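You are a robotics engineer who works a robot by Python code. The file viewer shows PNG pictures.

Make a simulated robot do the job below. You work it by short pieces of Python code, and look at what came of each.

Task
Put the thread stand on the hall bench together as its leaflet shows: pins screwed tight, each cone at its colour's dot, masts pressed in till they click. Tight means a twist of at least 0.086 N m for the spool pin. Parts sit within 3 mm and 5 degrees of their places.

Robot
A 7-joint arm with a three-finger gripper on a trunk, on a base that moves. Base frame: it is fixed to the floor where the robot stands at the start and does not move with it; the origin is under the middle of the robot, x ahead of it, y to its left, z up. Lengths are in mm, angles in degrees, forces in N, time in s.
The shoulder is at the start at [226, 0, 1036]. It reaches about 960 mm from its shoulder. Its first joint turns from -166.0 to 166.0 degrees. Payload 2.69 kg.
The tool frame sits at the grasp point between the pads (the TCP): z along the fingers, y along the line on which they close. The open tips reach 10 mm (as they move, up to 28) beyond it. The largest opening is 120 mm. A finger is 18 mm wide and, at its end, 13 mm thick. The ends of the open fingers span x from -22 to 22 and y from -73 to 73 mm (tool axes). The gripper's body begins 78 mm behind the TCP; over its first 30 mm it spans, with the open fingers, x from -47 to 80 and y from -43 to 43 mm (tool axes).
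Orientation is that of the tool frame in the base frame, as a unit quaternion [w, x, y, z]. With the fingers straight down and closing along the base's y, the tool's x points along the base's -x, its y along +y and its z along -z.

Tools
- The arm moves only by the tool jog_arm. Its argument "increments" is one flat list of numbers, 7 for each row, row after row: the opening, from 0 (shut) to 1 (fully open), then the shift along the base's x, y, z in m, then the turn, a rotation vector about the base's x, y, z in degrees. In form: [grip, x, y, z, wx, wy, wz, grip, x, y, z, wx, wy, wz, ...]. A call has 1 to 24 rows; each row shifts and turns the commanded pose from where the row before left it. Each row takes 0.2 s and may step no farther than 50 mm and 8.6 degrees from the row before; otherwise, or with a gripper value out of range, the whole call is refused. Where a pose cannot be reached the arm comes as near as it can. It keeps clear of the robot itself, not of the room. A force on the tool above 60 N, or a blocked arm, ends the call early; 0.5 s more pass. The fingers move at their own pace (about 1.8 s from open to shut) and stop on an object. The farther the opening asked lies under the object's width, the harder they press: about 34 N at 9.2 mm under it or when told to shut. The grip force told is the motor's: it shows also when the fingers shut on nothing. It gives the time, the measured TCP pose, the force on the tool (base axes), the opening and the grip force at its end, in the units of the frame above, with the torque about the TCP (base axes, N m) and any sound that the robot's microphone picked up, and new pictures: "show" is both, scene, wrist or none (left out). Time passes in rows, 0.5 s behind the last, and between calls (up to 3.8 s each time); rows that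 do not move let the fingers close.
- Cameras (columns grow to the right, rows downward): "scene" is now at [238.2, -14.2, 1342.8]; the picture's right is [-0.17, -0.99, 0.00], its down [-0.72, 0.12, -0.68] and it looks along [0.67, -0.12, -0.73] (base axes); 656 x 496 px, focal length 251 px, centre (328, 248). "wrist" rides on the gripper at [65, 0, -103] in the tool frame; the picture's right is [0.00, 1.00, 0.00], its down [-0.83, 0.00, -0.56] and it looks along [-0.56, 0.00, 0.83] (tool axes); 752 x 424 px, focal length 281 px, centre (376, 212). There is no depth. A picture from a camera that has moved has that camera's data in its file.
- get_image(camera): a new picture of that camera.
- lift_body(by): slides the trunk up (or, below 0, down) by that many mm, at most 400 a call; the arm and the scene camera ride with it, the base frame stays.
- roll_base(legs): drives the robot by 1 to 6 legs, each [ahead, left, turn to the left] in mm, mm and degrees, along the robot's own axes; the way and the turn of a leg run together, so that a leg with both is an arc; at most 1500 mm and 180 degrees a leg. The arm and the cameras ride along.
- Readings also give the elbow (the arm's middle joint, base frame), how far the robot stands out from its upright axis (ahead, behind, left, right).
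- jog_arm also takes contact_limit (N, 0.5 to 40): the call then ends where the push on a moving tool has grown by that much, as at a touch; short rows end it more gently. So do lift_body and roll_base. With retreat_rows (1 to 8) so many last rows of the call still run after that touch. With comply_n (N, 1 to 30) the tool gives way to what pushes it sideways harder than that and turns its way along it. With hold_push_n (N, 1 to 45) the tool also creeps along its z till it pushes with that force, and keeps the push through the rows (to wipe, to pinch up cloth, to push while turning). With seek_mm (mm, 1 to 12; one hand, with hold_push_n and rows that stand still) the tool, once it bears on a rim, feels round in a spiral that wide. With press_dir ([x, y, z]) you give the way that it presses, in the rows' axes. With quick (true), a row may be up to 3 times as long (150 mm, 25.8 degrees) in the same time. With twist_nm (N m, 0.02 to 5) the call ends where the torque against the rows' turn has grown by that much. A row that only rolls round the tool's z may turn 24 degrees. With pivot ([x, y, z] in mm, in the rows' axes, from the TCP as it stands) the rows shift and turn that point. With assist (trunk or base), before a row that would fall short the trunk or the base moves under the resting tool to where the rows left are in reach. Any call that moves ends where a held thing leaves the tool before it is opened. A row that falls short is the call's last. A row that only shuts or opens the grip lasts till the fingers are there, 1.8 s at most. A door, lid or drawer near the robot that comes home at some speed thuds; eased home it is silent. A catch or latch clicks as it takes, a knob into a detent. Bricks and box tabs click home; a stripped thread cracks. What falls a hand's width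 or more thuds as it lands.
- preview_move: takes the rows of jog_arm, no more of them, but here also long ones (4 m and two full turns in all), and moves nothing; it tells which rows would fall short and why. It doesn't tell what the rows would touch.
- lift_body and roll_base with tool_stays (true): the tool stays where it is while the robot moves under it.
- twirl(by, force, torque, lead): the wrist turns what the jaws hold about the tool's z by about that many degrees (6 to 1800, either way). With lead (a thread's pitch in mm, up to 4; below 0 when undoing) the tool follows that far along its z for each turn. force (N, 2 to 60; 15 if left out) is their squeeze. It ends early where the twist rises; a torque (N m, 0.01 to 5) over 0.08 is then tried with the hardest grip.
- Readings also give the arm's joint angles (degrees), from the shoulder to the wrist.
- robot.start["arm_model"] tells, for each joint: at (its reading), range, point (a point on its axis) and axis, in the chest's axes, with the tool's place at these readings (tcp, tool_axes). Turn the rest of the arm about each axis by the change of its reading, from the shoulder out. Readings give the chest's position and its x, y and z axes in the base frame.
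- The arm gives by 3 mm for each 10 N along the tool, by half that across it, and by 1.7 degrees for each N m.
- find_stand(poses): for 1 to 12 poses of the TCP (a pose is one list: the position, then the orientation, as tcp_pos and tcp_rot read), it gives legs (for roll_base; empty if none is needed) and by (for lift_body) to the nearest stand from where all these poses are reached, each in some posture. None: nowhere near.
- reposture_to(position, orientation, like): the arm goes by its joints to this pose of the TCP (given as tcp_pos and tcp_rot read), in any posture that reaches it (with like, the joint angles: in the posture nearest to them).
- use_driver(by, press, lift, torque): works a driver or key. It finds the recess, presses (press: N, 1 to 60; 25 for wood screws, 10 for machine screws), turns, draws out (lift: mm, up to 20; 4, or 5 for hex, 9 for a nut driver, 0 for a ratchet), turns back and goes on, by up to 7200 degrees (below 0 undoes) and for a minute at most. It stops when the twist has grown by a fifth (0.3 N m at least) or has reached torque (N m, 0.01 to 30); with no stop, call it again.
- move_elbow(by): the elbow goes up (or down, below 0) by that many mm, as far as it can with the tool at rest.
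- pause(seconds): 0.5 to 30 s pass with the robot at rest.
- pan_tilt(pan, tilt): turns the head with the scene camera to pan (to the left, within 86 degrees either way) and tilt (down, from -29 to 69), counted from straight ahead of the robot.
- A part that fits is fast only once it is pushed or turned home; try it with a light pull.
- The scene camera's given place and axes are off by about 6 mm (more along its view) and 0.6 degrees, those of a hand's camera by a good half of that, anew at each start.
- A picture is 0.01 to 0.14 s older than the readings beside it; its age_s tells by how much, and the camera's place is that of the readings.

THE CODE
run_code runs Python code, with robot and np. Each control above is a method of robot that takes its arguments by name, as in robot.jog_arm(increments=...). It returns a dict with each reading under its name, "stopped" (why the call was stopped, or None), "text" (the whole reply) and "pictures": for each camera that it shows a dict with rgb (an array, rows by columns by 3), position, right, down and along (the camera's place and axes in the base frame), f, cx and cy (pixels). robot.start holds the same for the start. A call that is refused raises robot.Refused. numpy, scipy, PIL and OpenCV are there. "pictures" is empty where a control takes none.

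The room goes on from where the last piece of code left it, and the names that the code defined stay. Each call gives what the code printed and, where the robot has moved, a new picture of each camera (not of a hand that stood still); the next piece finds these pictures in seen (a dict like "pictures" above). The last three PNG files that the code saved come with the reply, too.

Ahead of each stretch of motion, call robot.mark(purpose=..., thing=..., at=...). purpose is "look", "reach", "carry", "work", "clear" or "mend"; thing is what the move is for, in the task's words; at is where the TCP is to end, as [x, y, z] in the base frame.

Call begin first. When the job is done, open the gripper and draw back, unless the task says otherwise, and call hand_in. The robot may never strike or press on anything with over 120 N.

Request:
begin()

```text
The code runs in /workdir/runs/start0.
clock: 0.0
tcp_pos: [332.8, -416.9, 1107.7]
tcp_rot: [0.0, 0.0, 1.0, 0.0]
force: [-0.4, -0.5, -0.1]
moment: [0.01, 0.01, 0.0]
opening: 119.8
finger_force: 0.1
joint angles: [22.3, 111.1, 60.7, 97.2, 63.0, 114.1, 49.1]
elbow: [518.2, -154.5, 1181.1]
trunk travel left (down, up): [-613.0, 0.0]
robot x, y, heading: [0.7, -1.7, -0.1]
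stands out: [590.0, 306.0, 306.0, 499.0]
chest position: [125.5, 0.6, 1036.1]
chest axes: [[1.0, 0.0, 0.0], [0.0, 1.0, 0.0], [0.0, 0.0, 1.0]]
head pan, tilt: [-9.8, 47.2]
at 0 s; pictures: scene, wrist
```

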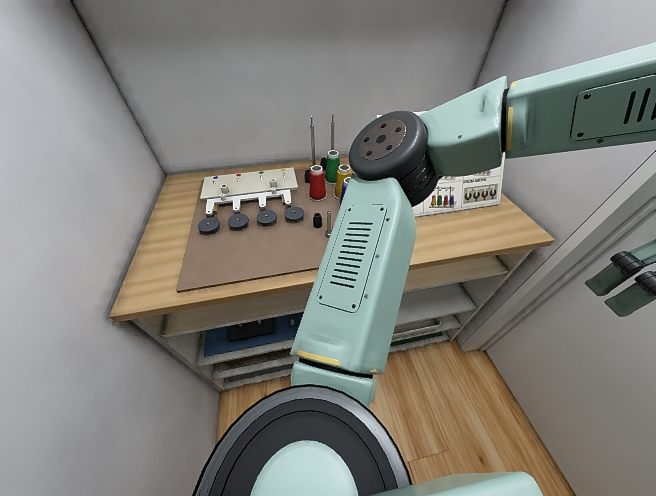

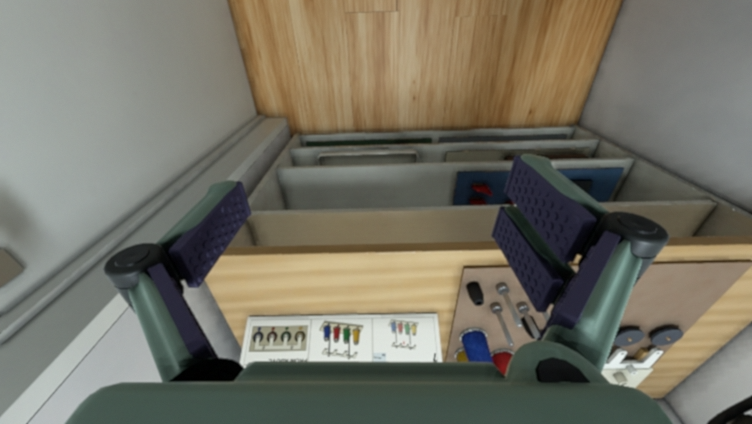

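```python
import numpy as np, cv2
from PIL import Image
s=robot.start
for k,v in s.items():
    if k!='pictures': print(k,':',v)
for c,p in s['pictures'].items():
    print(c,{k:(v if k!='rgb' else v.shape) for k,v in p.items()})
def crop(p,x0,y0,x1,y1,k,name,rot=False):
    im=p['rgb'][y0:y1,x0:x1]
    im=cv2.resize(im,None,fx=k,fy=k,interpolation=cv2.INTER_CUBIC)
    if rot: im=im[::-1,::-1]
    Image.fromarray(np.ascontiguousarray(im)).save(name)
crop(s['pictures']['scene'],170,95,380,300,5,'a.png')
crop(s['pictures']['wrist'],230,250,752,410,3,'b.png',True)
```

```text
stopped : None
text : clock: 0.0
tcp_pos: [332.8, -416.9, 1107.7]
tcp_rot: [0.0, 0.0, 1.0, 0.0]
force: [-0.4, -0.5, -0.1]
moment: [0.01, 0.01, 0.0]
opening: 119.8
finger_force: 0.1
joint angles: [22.3, 111.1, 60.7, 97.2, 63.0, 114.1, 49.1]
elbow: [518.2, -154.5, 1181.1]
trunk travel left (down, up): [-613.0, 0.0]
robot x, y, heading: [0.7, -1.7, -0.1]
stands out: [590.0, 306.0, 306.0, 499.0]
chest position: [125.5, 0.6, 1036.1]
chest axes: [[1.0, 0.0, 0.0], [0.0, 1.0, 0.0], [0.0, 0.0, 1.0]]
head pan, tilt: [-9.8, 47.2]
clock : 0.0
tcp_pos : [332.8, -416.9, 1107.7]
tcp_rot : [0.0, 0.0, 1.0, 0.0]
force : [-0.4, -0.5, -0.1]
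moment : [0.01, 0.01, 0.0]
opening : 119.8
finger_force : 0.1
joint angles : [22.3, 111.1, 60.7, 97.2, 63.0, 114.1, 49.1]
elbow : [518.2, -154.5, 1181.1]
trunk travel left (down, up) : [-613.0, 0.0]
robot x, y, heading : [0.7, -1.7, -0.1]
stands out : [590.0, 306.0, 306.0, 499.0]
chest position : [125.5, 0.6, 1036.1]
chest axes : [[1.0, 0.0, 0.0], [0.0, 1.0, 0.0], [0.0, 0.0, 1.0]]
head pan, tilt : [-9.8, 47.2]
arm_model : {'at': [22.27, 111.09, 60.69, 97.23, 63.0, 114.07, 49.06], 'range': [[-164.0, 164.0], [-66.0, 124.0], [-147.0, 147.0], [2.0, 147.0], [-164.0, 164.0], [-115.0, 115.0], [-172.0, 172.0]], 'point': [[100.0, 0.0, 100.0], [100.0, 0.0, 0.0], [193.3, -38.2, 38.9], [393.4, -153.4, 145.6], [352.6, -248.5, 207.2], [206.1, -417.4, 307.1], [206.1, -417.4, 237.1]], 'axis': [[0.0, 0.0, -1.0], [-0.3789, -0.9254, 0.0], [0.8635, -0.3535, 0.3598], [0.1049, -0.5719, -0.8136], [-0.5982, -0.6899, 0.4078], [0.7555, -0.6552, -0.0002], [-0.0001, 0.0001, -1.0]], 'slides': [False, False, False, False, False, False, False], 'tcp': [206.1, -417.4, 71.7], 'tool_axes': [[-1.0, -0.0002, 0.0001], [-0.0002, 1.0, 0.0001], [-0.0001, 0.0001, -1.0]]}
scene {'position': array([ 238.2,  -14.2, 1342.8]), 'right': array([-0.1701, -0.9854,  0.    ]), 'down': array([-0.7229,  0.1248, -0.6796]), 'along': array([ 0.6697, -0.1156, -0.7336]), 'f': 250.9, 'cx': 328.0, 'cy': 248.0, 'age_s': 0.051, 'rgb': (496, 656, 3)}
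wrist {'position': array([ 267.9, -417.6, 1210.7]), 'right': array([-5.7e-03,  1.0e+00, -5.0e-04]), 'down': array([0.8311, 0.005 , 0.5561]), 'along': array([ 0.5561,  0.0027, -0.8311]), 'f': 281.2, 'cx': 376.0, 'cy': 212.0, 'age_s': 0.03, 'rgb': (424, 752, 3)}
at 0 s; pictures: a.png, b.png
```

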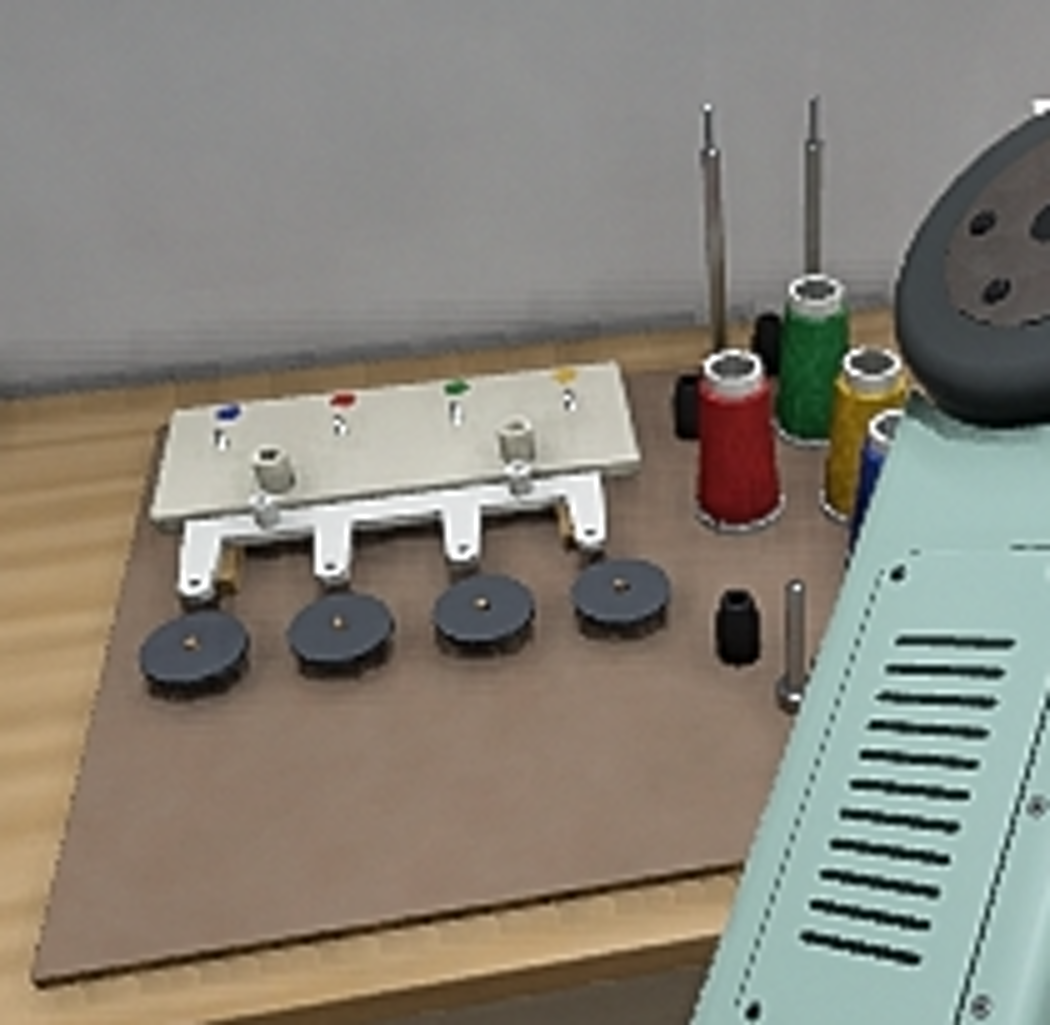

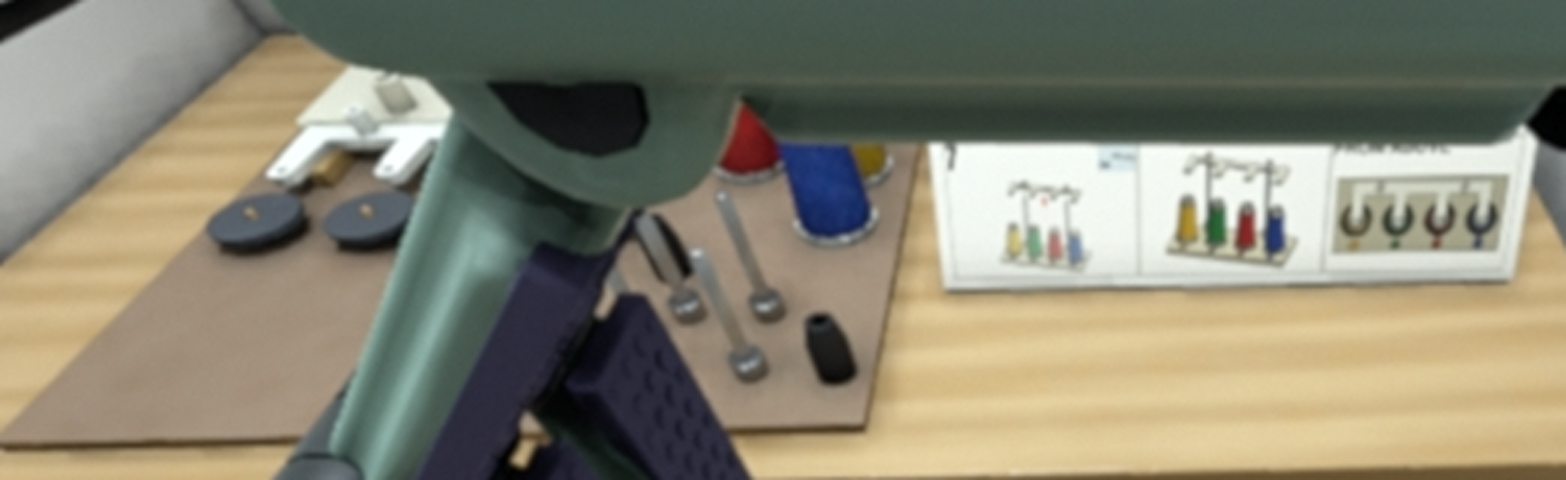

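```python
from scipy.spatial.transform import Rotation as Rot
np.set_printoptions(precision=2,suppress=True,linewidth=160)
def ray(p,u,v):
    d=p['along']+p['right']*(u-p['cx'])/p['f']+p['down']*(v-p['cy'])/p['f']
    return np.array(p['position'],float),d/np.linalg.norm(d)
def onz(p,u,v,z):
    o,d=ray(p,u,v); return o+d*(z-o[2])/d[2]
def proj(p,X):
    X=np.asarray(X,float)-p['position']
    z=X@p['along']
    return np.stack([p['cx']+p['f']*(X@p['right'])/z,p['cy']+p['f']*(X@p['down'])/z],-1)
def tri(*obs):
    A=np.zeros((3,3));b=np.zeros(3)
    for p,u,v in obs:
        o,d=ray(p,u,v);M=np.eye(3)-np.outer(d,d);A+=M;b+=M@o
    X=np.linalg.solve(A,b)
    return X,[np.round(proj(p,X)-[u,v],1) for p,u,v in obs]
S0=s['pictures']['scene'];W0=s['pictures']['wrist']
def sa(x,y):return (S0,170+x/5,95+y/5)
def wb(x,y):return (W0,752-x/3,410-y/3)
print(tri(sa(35,980),wb(3,443)))
print(tri(sa(192,642),wb(252,212)))
print(tri(sa(338,622),wb(366,210)))
print(tri(sa(195,583),wb(282,170)))
print(tri((S0,500,205),wb(1512,281)))
for n,(u,v) in dict(bl=(110,317),br=(554,240),fl=(167,175),l0=(415,216),l1=(500,205)).items(): print(n,onz(S0,u,v,790))
crop(S0,370,95,520,230,6,'a.png')
```

```text
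(array([636.86, 291.79, 821.72]), [array([ 0. , -0.4]), array([ 0.1, -0.6])])
(array([852.82, 241.39, 844.3 ]), [array([ 0. , -0.1]), array([ 0. , -0.1])])
(array([855.45, 156.69, 844.94]), [array([ 0., -0.]), array([ 0., -0.])])
(array([905.46, 246.17, 847.24]), [array([0., 0.]), array([0. , 0.1])])
(array([ 807.98, -698.29,  822.5 ]), [array([-0.1,  0.2]), array([-0.2,  0.3])])
bl [609.75 451.17 790.  ]
br [ 657.14 -796.26  790.  ]
fl [1258.64  481.39  790.  ]
l0 [ 838.85 -418.56  790.  ]
l1 [ 844.62 -742.02  790.  ]
at 0 s; pictures: a.png
```

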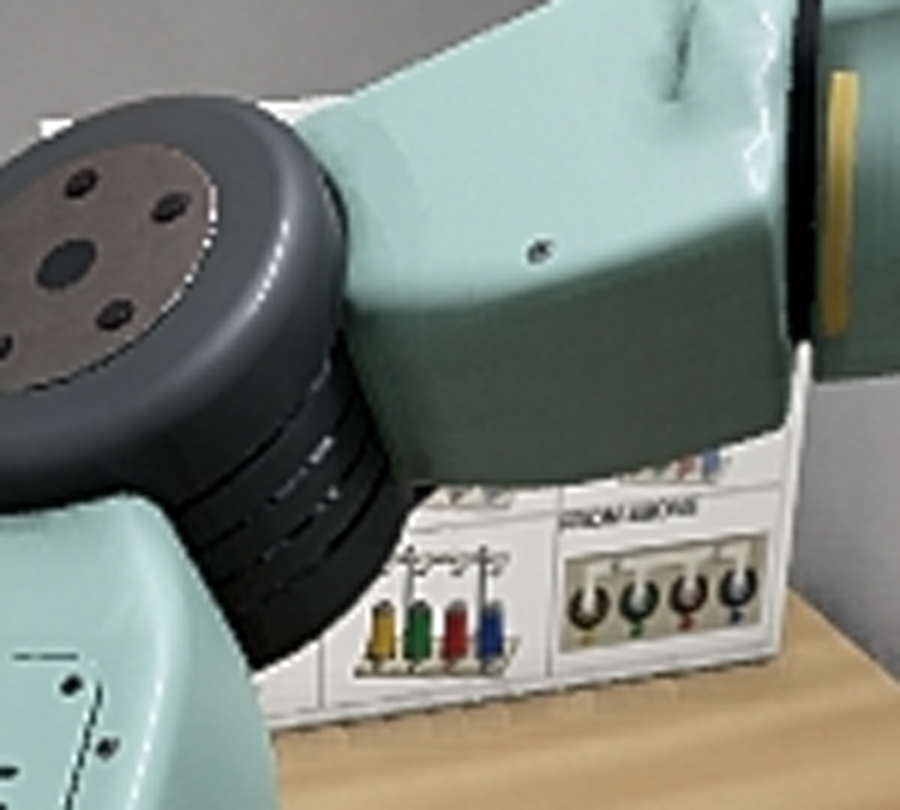

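```python
for n,(x,y,z) in dict(dotB=(228,412,835),dotY=(565,376,835),studB=(222,445,835),studY=(570,407,835),sock1=(272,485,835),sock2=(517,457,835),
  c1=(152,515,835),c2=(640,460,835),c3=(175,410,835),c4=(617,363,835),red=(740,510,822),green=(812,430,822),hold1=(738,655,822),pin=(793,705,822),hb=(690,432,822),hb2=(768,370,822)).items():
    print(n,onz(*sa(x,y),z))
for n,(x,y) in dict(p1=(686,312),p2=(748,368),p3=(766,308),h=(835,372),blue=(836,225),red=(748,165),yel=(865,170),matR=(866,428),lf=(945,290)).items():
    print(n,onz(*wb(x,y),822))
for n,(u,v) in dict(bl=(110,317),br=(554,240),fl=(167,175)).items(): print(n,onz(S0,u,v,820))
print(robot.find_stand(poses=[[1040,250,900,0,0,1,0],[1000,200,1080,0,0,1,0],[700,-200,850,0,0,1,0],[1050,-100,1050,0,0,1,0]]))
```

```text
dotB [1127.01  258.    835.  ]
dotY [1135.93    7.59  835.  ]
studB [1082.15  256.56  835.  ]
studY [1090.55    6.12  835.  ]
sock1 [1024.69  215.68  835.  ]
sock2 [1030.43   46.91  835.  ]
c1 [1002.46  291.99  835.  ]
c2 [1011.72  -39.32  835.  ]
c3 [1136.61  297.41  835.  ]
c4 [1148.62  -33.6   835.  ]
red [ 958.38 -103.14  822.  ]
green [1049.19 -170.98  822.  ]
hold1 [810.1  -80.42 822.  ]
pin [ 761.06 -106.26  822.  ]
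hb [1062.09  -80.27  822.  ]
hb2 [1140.55 -152.13  822.  ]
p1 [768.29 -99.45 822.  ]
p2 [ 710.05 -158.7   822.  ]
p3 [ 773.09 -155.45  822.  ]
h [ 706.48 -218.22  822.  ]
blue [ 874.49 -185.57  822.  ]
red [959.64 -94.69 822.  ]
yel [ 952.68 -194.3   822.  ]
matR [ 654.47 -248.37  822.  ]
lf [ 794.35 -281.16  822.  ]
bl [589.59 425.91 820.  ]
br [ 634.4  -753.82  820.  ]
fl [1203.26  454.49  820.  ]
{'stopped': None, 'text': 'legs: [[300.0, 75.0, 0.0]]\nby: 0.0', 'legs': [[300.0, 75.0, 0.0]], 'by': 0.0, 'pictures': {}}
at 0 s; pictures: scene, wrist
```

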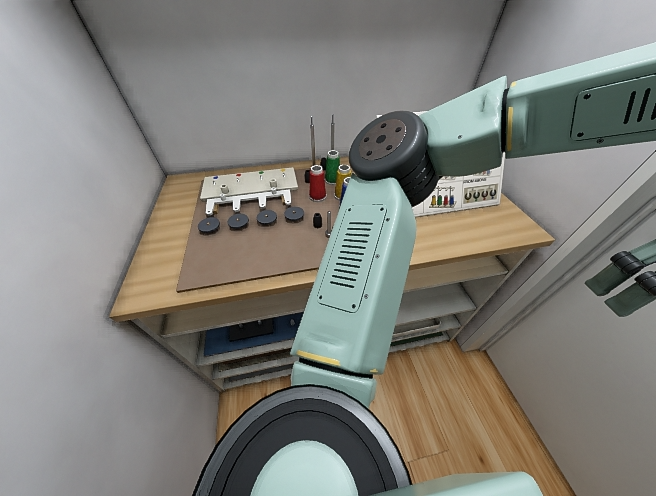

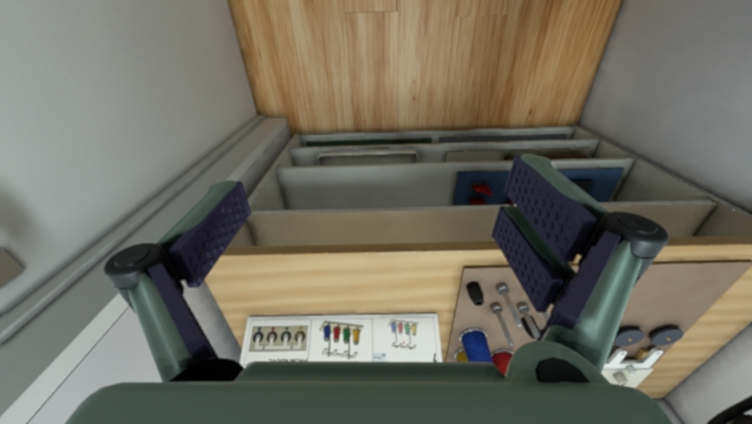

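```python
def show(r,keys=('stopped','tcp_pos','tcp_rot','force','moment','opening','finger_force','joint angles','elbow')):
    print(r['text'])
robot.mark(purpose="reach",thing="thread stand on the hall bench",at=[593,-367,1108])
r=robot.roll_base(legs=[[260,50,0]])
show(r)
```

```text
clock: 2.1
tcp_pos: [590.4, -367.4, 1107.7]
tcp_rot: [0.0, 0.0, 1.0, 0.0]
force: [0.0, 0.0, 0.2]
moment: [-0.02, 0.01, -0.01]
opening: 119.8
finger_force: 0.0
joint angles: [22.3, 111.1, 60.7, 97.2, 63.0, 114.1, 49.1]
elbow: [778.4, -102.9, 1182.0]
trunk travel left (down, up): [-613.0, 0.0]
robot x, y, heading: [261.7, 49.3, -0.1]
stands out: [590.0, 306.0, 306.0, 499.0]
chest position: [385.3, 51.3, 1035.3]
chest axes: [[1.0, 0.0, -0.0005], [0.0, 1.0, 0.0001], [0.0005, -0.0001, 1.0]]
head pan, tilt: [-9.8, 47.2]
at 2 s; pictures: scene, wrist
```

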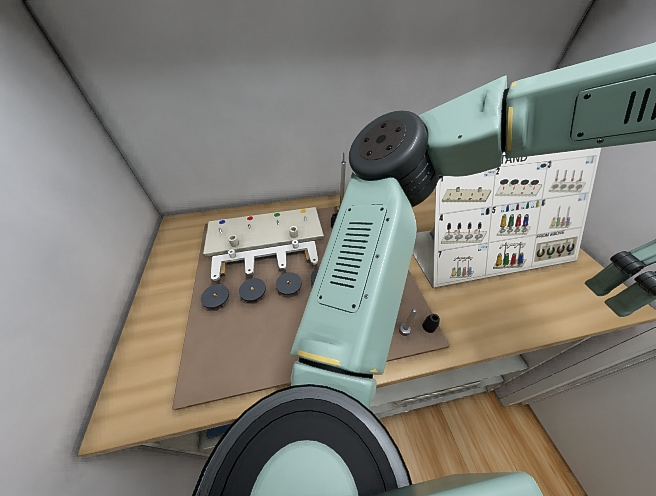

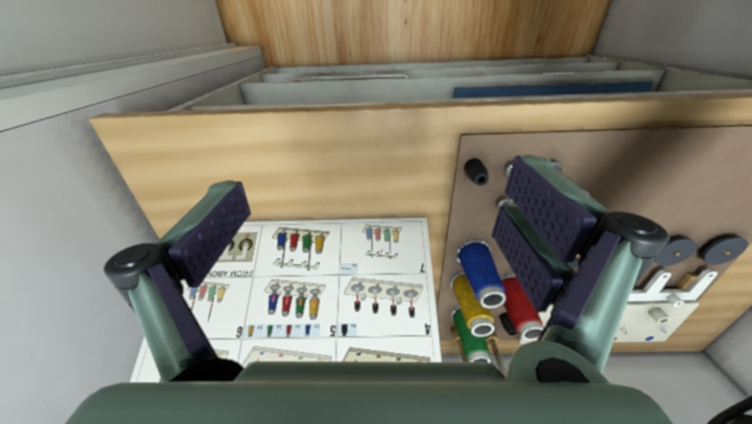

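```python
S1=seen['scene'];W1=seen['wrist']
crop(S1,425,140,610,295,7,'a.png')
crop(W1,130,210,450,380,5,'b.png',True)
crop(S1,190,195,330,320,8,'c.png')
```

```text
at 2 s; pictures: a.png, b.png, c.png
```

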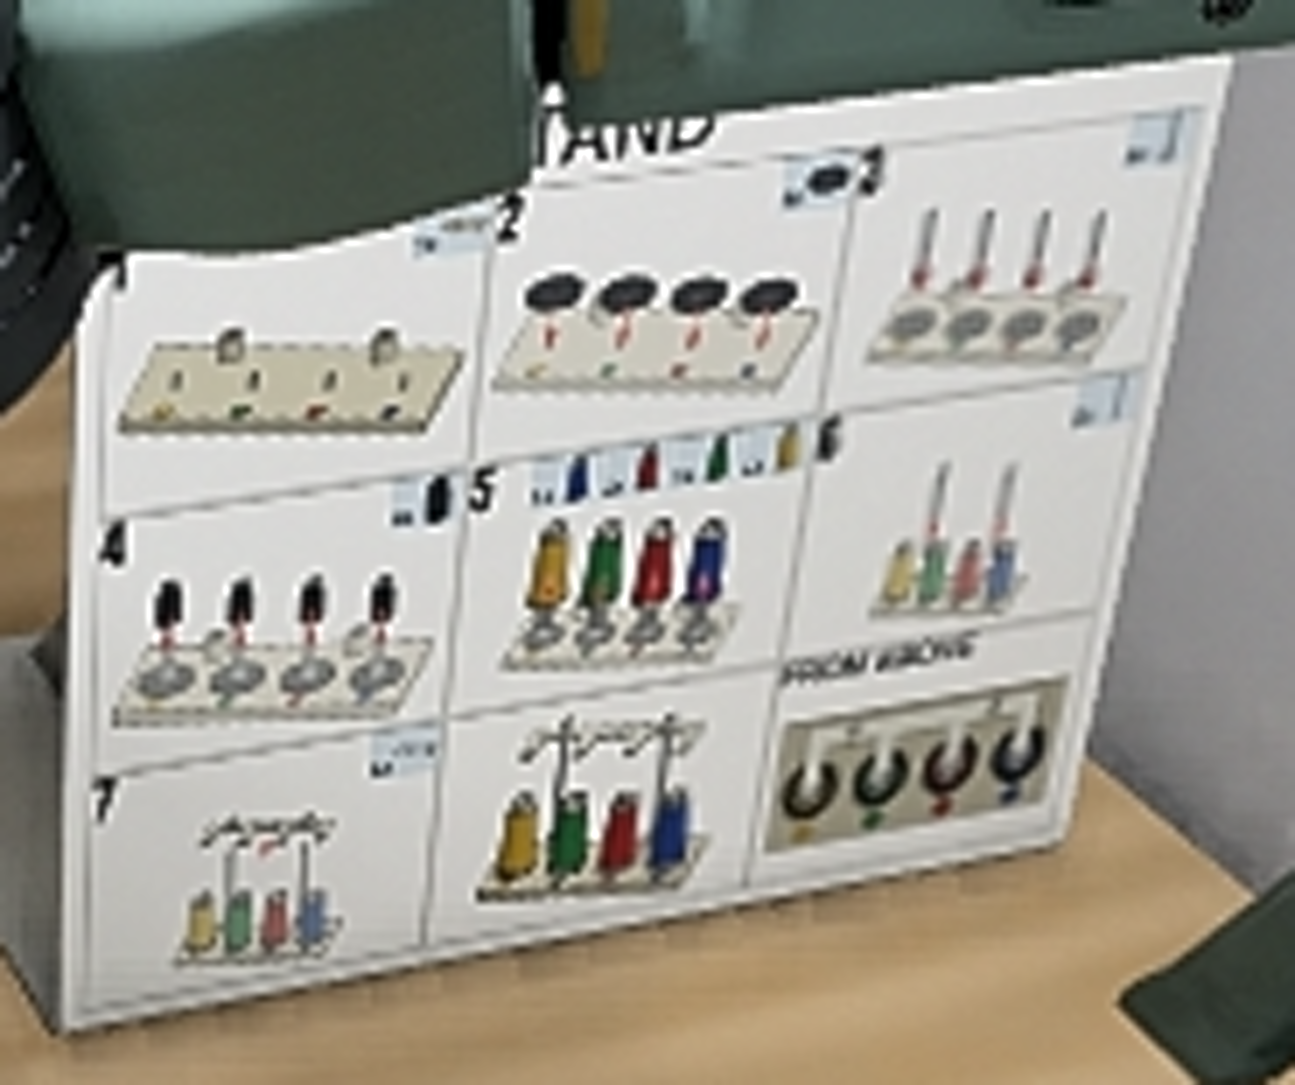

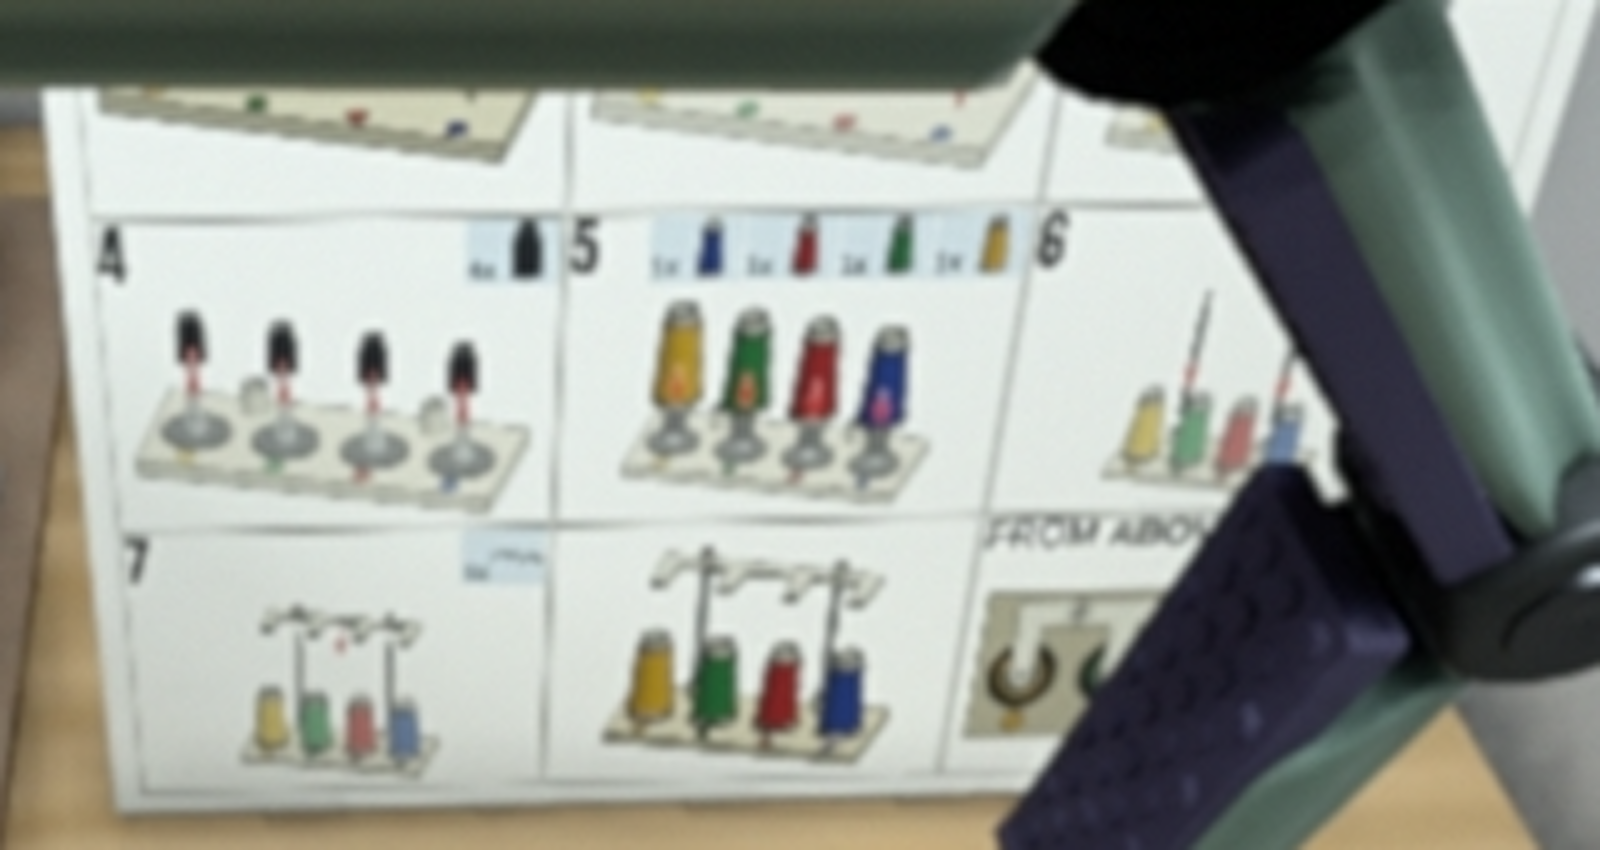

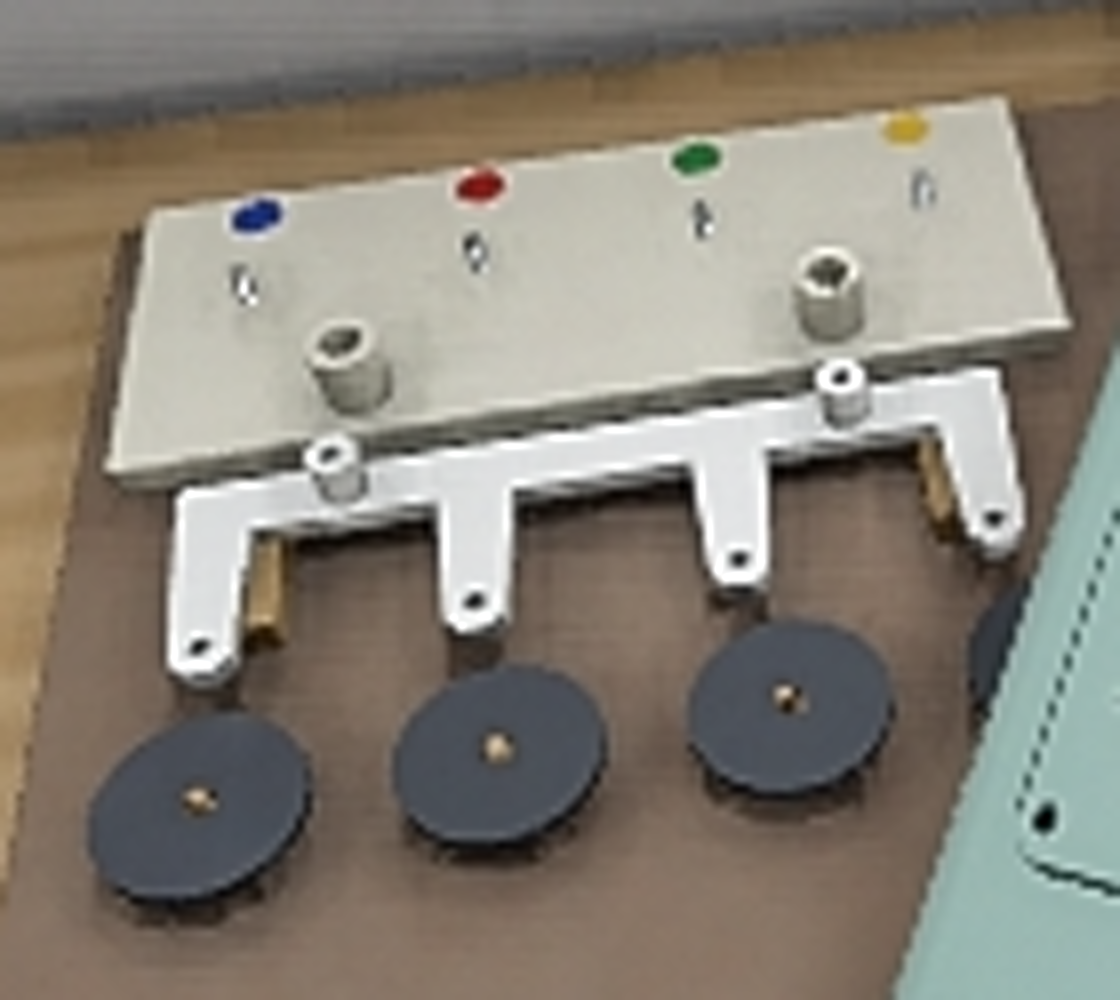

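```python
AM=s['arm_model']
def fk(q,chest):
    R=np.eye(3);t=np.zeros(3);pts=[];axs=[]
    for i in range(7):
        a=np.array(AM['axis'][i]);a=a/np.linalg.norm(a);p=np.array(AM['point'][i])
        pts.append(R@p+t+chest);axs.append(R@a)
        Ri=Rot.from_rotvec(a*np.radians(q[i]-AM['at'][i])).as_matrix()
        t=R@(p-Ri@p)+t;R=R@Ri
    return R@np.array(AM['tcp'])+t+chest, R@np.array(AM['tool_axes']).T, np.array(pts), np.array(axs)
print(fk(r['joint angles'],np.array(r['chest position'])))
pv=robot.preview_move(increments=[0.8,0.26,0.35,-0.1,0,0,0])
print(pv)
print(tri((S0,170+797/5,95+583/5),wb(640,217)))
print(tri((W1,472,164),wb(822,320)))
crop(W1,440,130,680,380,5,'a.png')
crop(S1,385,295,455,350,12,'b.png')
```

```text
(array([ 591.36, -366.15, 1107.06]), array([[-1.,  0.,  0.],
       [ 0.,  1.,  0.],
       [-0.,  0., -1.]]), array([[ 485.3 ,   51.3 , 1135.3 ],
       [ 485.3 ,   51.3 , 1035.3 ],
       [ 578.57,   13.05, 1074.22],
       [ 778.6 , -102.25, 1180.95],
       [ 737.8 , -197.35, 1242.55],
       [ 591.3 , -366.25, 1342.46],
       [ 591.32, -366.22, 1272.46]]), array([[ 0.  ,  0.  , -1.  ],
       [-0.38, -0.93,  0.  ],
       [ 0.86, -0.35,  0.36],
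       [ 0.1 , -0.57, -0.81],
       [-0.6 , -0.69,  0.41],
       [ 0.76, -0.66, -0.  ],
       [ 0.  ,  0.  , -1.  ]]))
{'stopped': None, 'text': 'every row is in reach', 'every row is in reach': '', 'pictures': {}}
(array([ 763.  , -108.22,  904.93]), [array([-0.2,  2.1]), array([-0. ,  3.2])])
(array([ 668.08, -244.33,  894.33]), [array([ 4.2, -0.4]), array([-3. , -0.2])])
at 2 s; pictures: scene, wrist, a.png, b.png
```

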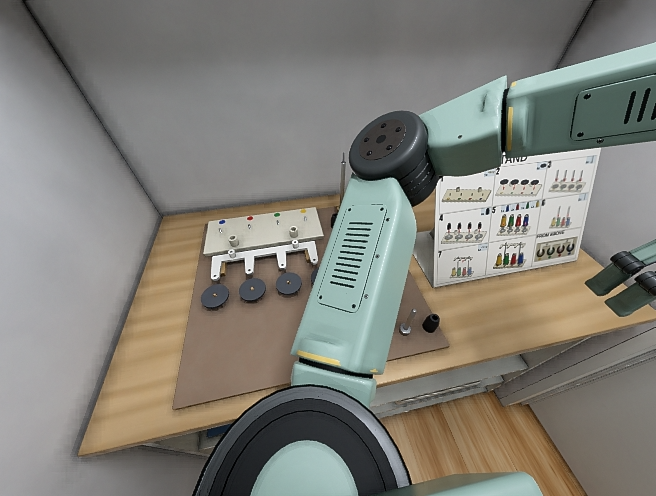

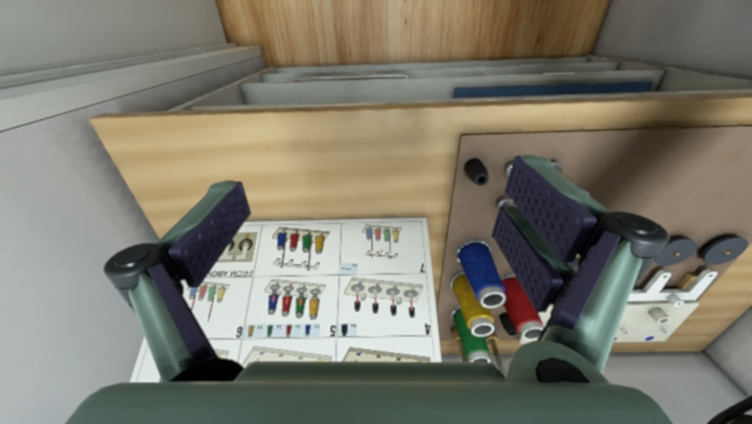

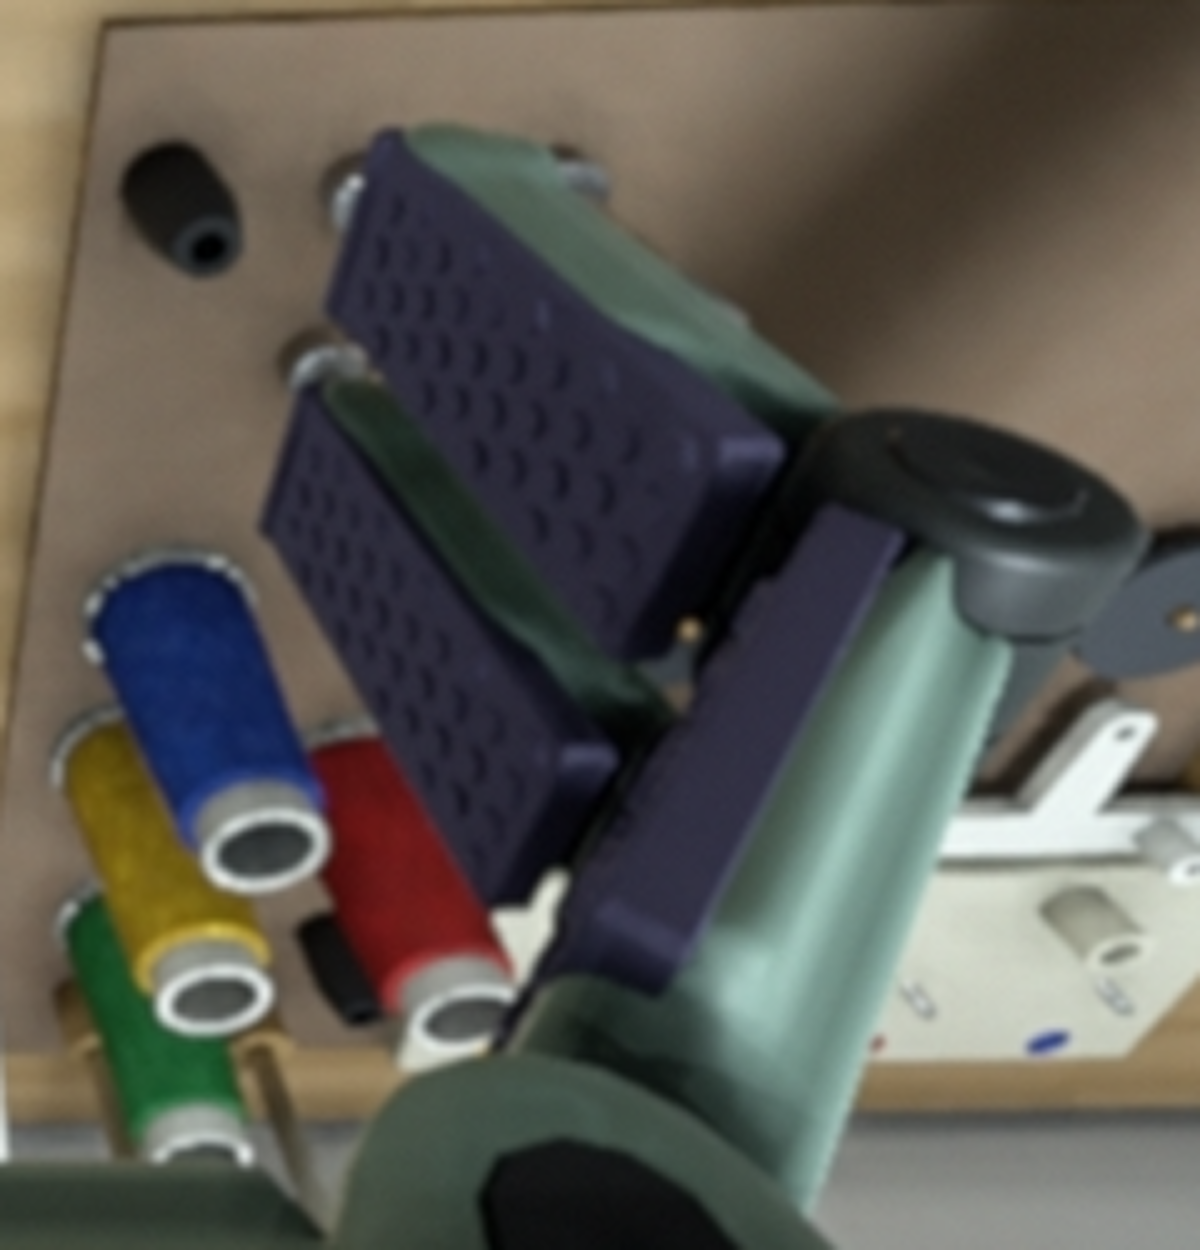

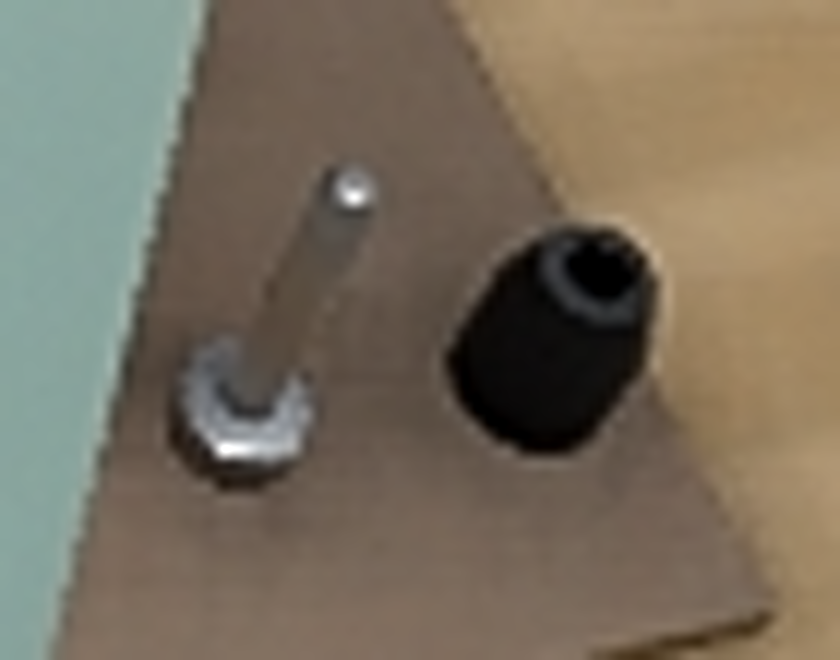

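```python
R0=Rot.from_quat([0,1,0,0])
def Rq(q): return Rot.from_quat([q[1],q[2],q[3],q[0]])
def qR(R):
    x,y,z,w=R.as_quat();return [w,x,y,z]
def ori(yaw=0,pitch=0):
    # pitch>0: fingers lean toward base +x (before yaw)
    return Rot.from_euler('z',yaw,degrees=True)*Rot.from_euler('y',-pitch,degrees=True)*R0
ST={'r':r,'p':np.array(r['tcp_pos']),'R':Rq(r['tcp_rot']),'g':1.0}
LOG=[]
def upd(r,resync=False):
    ST['r']=r;LOG.append({k:v for k,v in r.items() if k!='pictures'})
    if resync or r['stopped']:
        ST['p']=np.array(r['tcp_pos']);ST['R']=Rq(r['tcp_rot'])
def brief(r):
    R=Rq(r['tcp_rot']);M=R.as_matrix()
    yaw=np.degrees(np.arctan2(-M[0,1],M[1,1]))
    print('t',r['clock'],'stop',r['stopped'],'p',r['tcp_pos'],'cmd',ST['p'],'yaw %.1f'%yaw,'z',np.round(M[:,2],3).tolist(),'\n  F',r['force'],'M',r['moment'],'open',r['opening'],'gf',r['finger_force'],'\n  q',r['joint angles'],'elb',r['elbow'],'chest',r['chest position'])
    known={'clock','tcp_pos','tcp_rot','force','moment','opening','finger_force','joint angles','elbow','trunk travel left (down, up)','robot x, y, heading','stands out','chest position','chest axes','head pan, tilt'}
    for l in r['text'].split('\n'):
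        if l.split(':')[0] not in known: print('  >>',l)
def plan(wps,R1=None,g=None,vmax=42,wmax=8.0,n=None,ease=True,rspan=(0,1),gspan=(0,1),blend=25):
    """rows along a polyline with rounded corners; turn and opening change on the way"""
    P=[ST['p']]+[np.array(w,float) for w in wps]
    pts=[P[0]]
    for i in range(1,len(P)-1):
        a,b,c=P[i-1],P[i],P[i+1]
        la,lc=np.linalg.norm(b-a),np.linalg.norm(c-b)
        d1=min(blend,la*0.5);d2=min(blend,lc*0.5)
        A=b+(a-b)/la*d1;C=b+(c-b)/lc*d2
        for t in np.linspace(0,1,12): pts.append((1-t)**2*A+2*t*(1-t)*b+t*t*C)
    pts.append(P[-1]);pts=np.array(pts)
    sl=np.r_[0,np.cumsum(np.linalg.norm(np.diff(pts,axis=0),axis=1))];L=sl[-1]
    R1=ST['R'] if R1 is None else R1
    rv=R1 if isinstance(R1,np.ndarray) else (R1*ST['R'].inv()).as_rotvec(degrees=True)
    g0=ST['g'];g1=g0 if g is None else g
    def prof(n):
        w=np.ones(n)
        if ease and n>=3: w[0]=0.55;w[-1]=0.4
        if ease and n>=6: w[0]=0.4;w[1]=0.8;w[-2]=0.7;w[-1]=0.3
        return np.r_[0,np.cumsum(w)]/w.sum()
    def fr(u,sp): return np.clip((u-sp[0])/(sp[1]-sp[0]),0,1)
    if n is None:
        n=1
        while np.diff(prof(n)).max()*L>vmax or np.diff(fr(prof(n),rspan)).max()*np.linalg.norm(rv)>wmax: n+=1
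    u=prof(n)
    X=np.stack([np.interp(u*L,sl,pts[:,k]) for k in range(3)],1) if L>1e-9 else np.tile(P[0],(n+1,1))
    ur=fr(u,rspan);ug=fr(u,gspan)
    rows=[[g0+(g1-g0)*ug[i+1],*((X[i+1]-X[i])/1000),*(rv*(ur[i+1]-ur[i]))] for i in range(n)]
    return np.array(rows)
def run(rows,show='both',quiet=False,**kw):
    rows=np.array(rows,float).reshape(-1,7)
    for i in range(0,len(rows),24):
        ch=rows[i:i+24]
        last=i+24>=len(rows)
        a=dict(kw)
        if last and show: a['show']=show
        r=robot.jog_arm(increments=[float(x) for x in ch.ravel()],**a)
        ST['p']=ST['p']+ch[:,1:4].sum(0)*1000
        for w in ch: ST['R']=Rot.from_rotvec(w[4:],degrees=True)*ST['R']
        ST['g']=float(ch[-1,0])
        upd(r,resync=any(k in kw for k in('hold_push_n','comply_n')))
        if r['stopped']: break
    if not quiet: brief(r)
    return r
def prev(rows):
    rows=np.array(rows).reshape(-1,7)
    return robot.preview_move(increments=[float(x) for x in rows[:24].ravel()])['text']
rows=plan([[690,-170,1030]])
print(len(rows),prev(rows))
robot.mark(purpose="reach",thing="first disc",at=[860,-10,870])
r=run(rows)
W2=r['pictures']['wrist'];S2=r['pictures']['scene']
crop(W2,230,60,560,380,4,'a.png',True)
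```

```text
8 every row is in reach
t 4.2 stop None p [689.3, -170.1, 1029.1] cmd [ 690. -170. 1030.] yaw -0.0 z [0.0, -0.002, -1.0] 
  F [0.3, 0.2, 0.1] M [-0.03, 0.02, -0.01] open 119.8 gf 0.1 
  q [-22.8, 106.5, 56.2, 128.3, 55.2, 103.9, 65.1] elb [806.0, 154.0, 1159.6] chest [383.5, 50.0, 1036.0]
  >> joints allow a turn about the tool's z of: [110.0, -250.0]
at 4 s; pictures: scene, wrist, a.png
```

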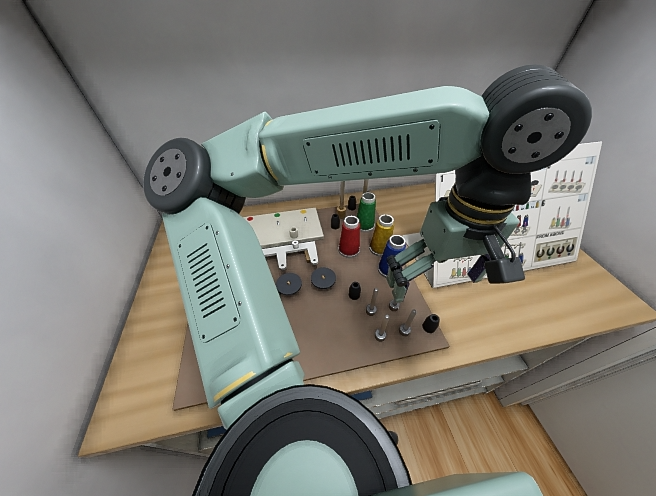

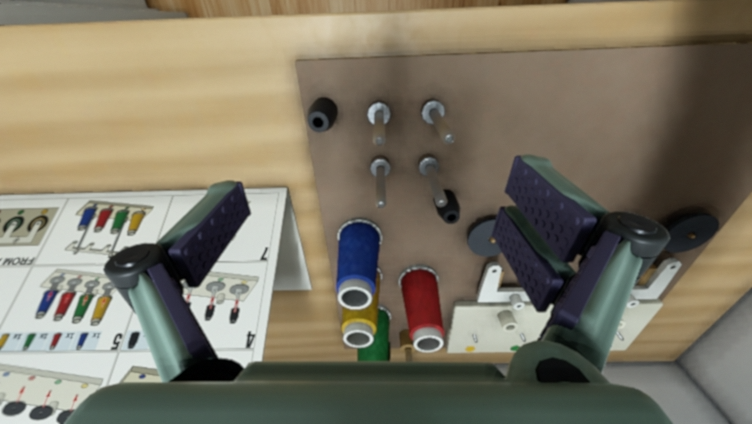

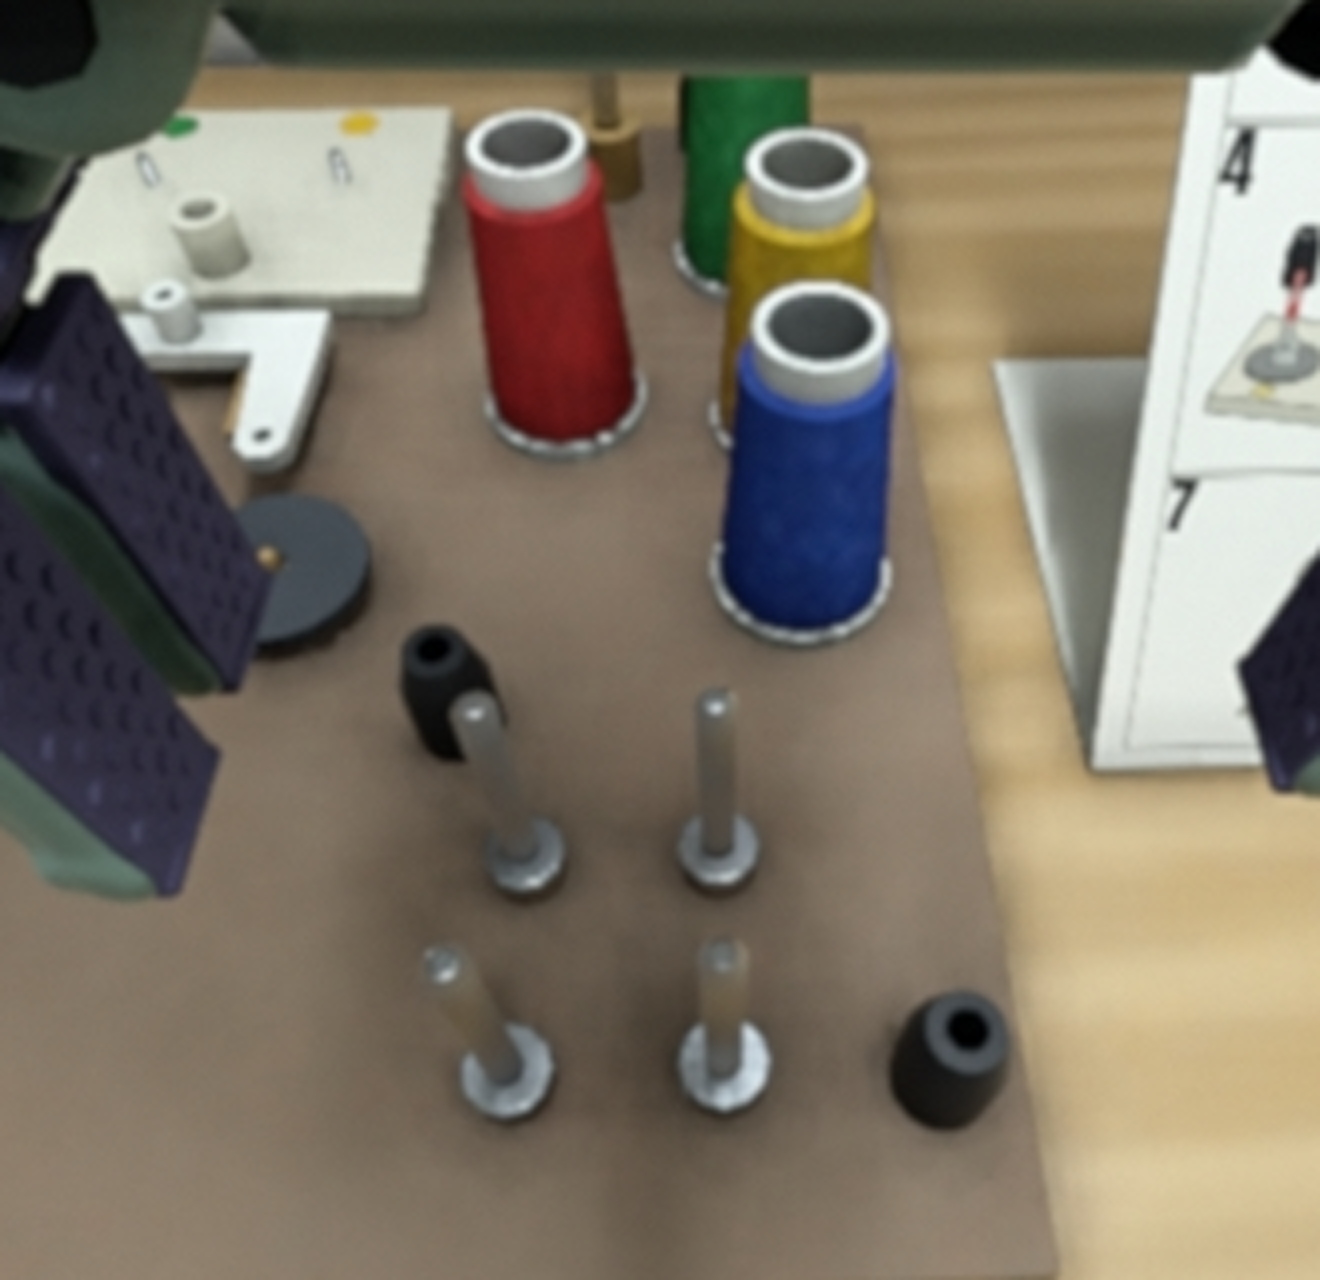

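```python
crop(S2,300,175,450,350,7,'a.png')
crop(W2,0,185,300,424,5,'b.png',True)
```

```text
at 4 s; pictures: a.png, b.png
```

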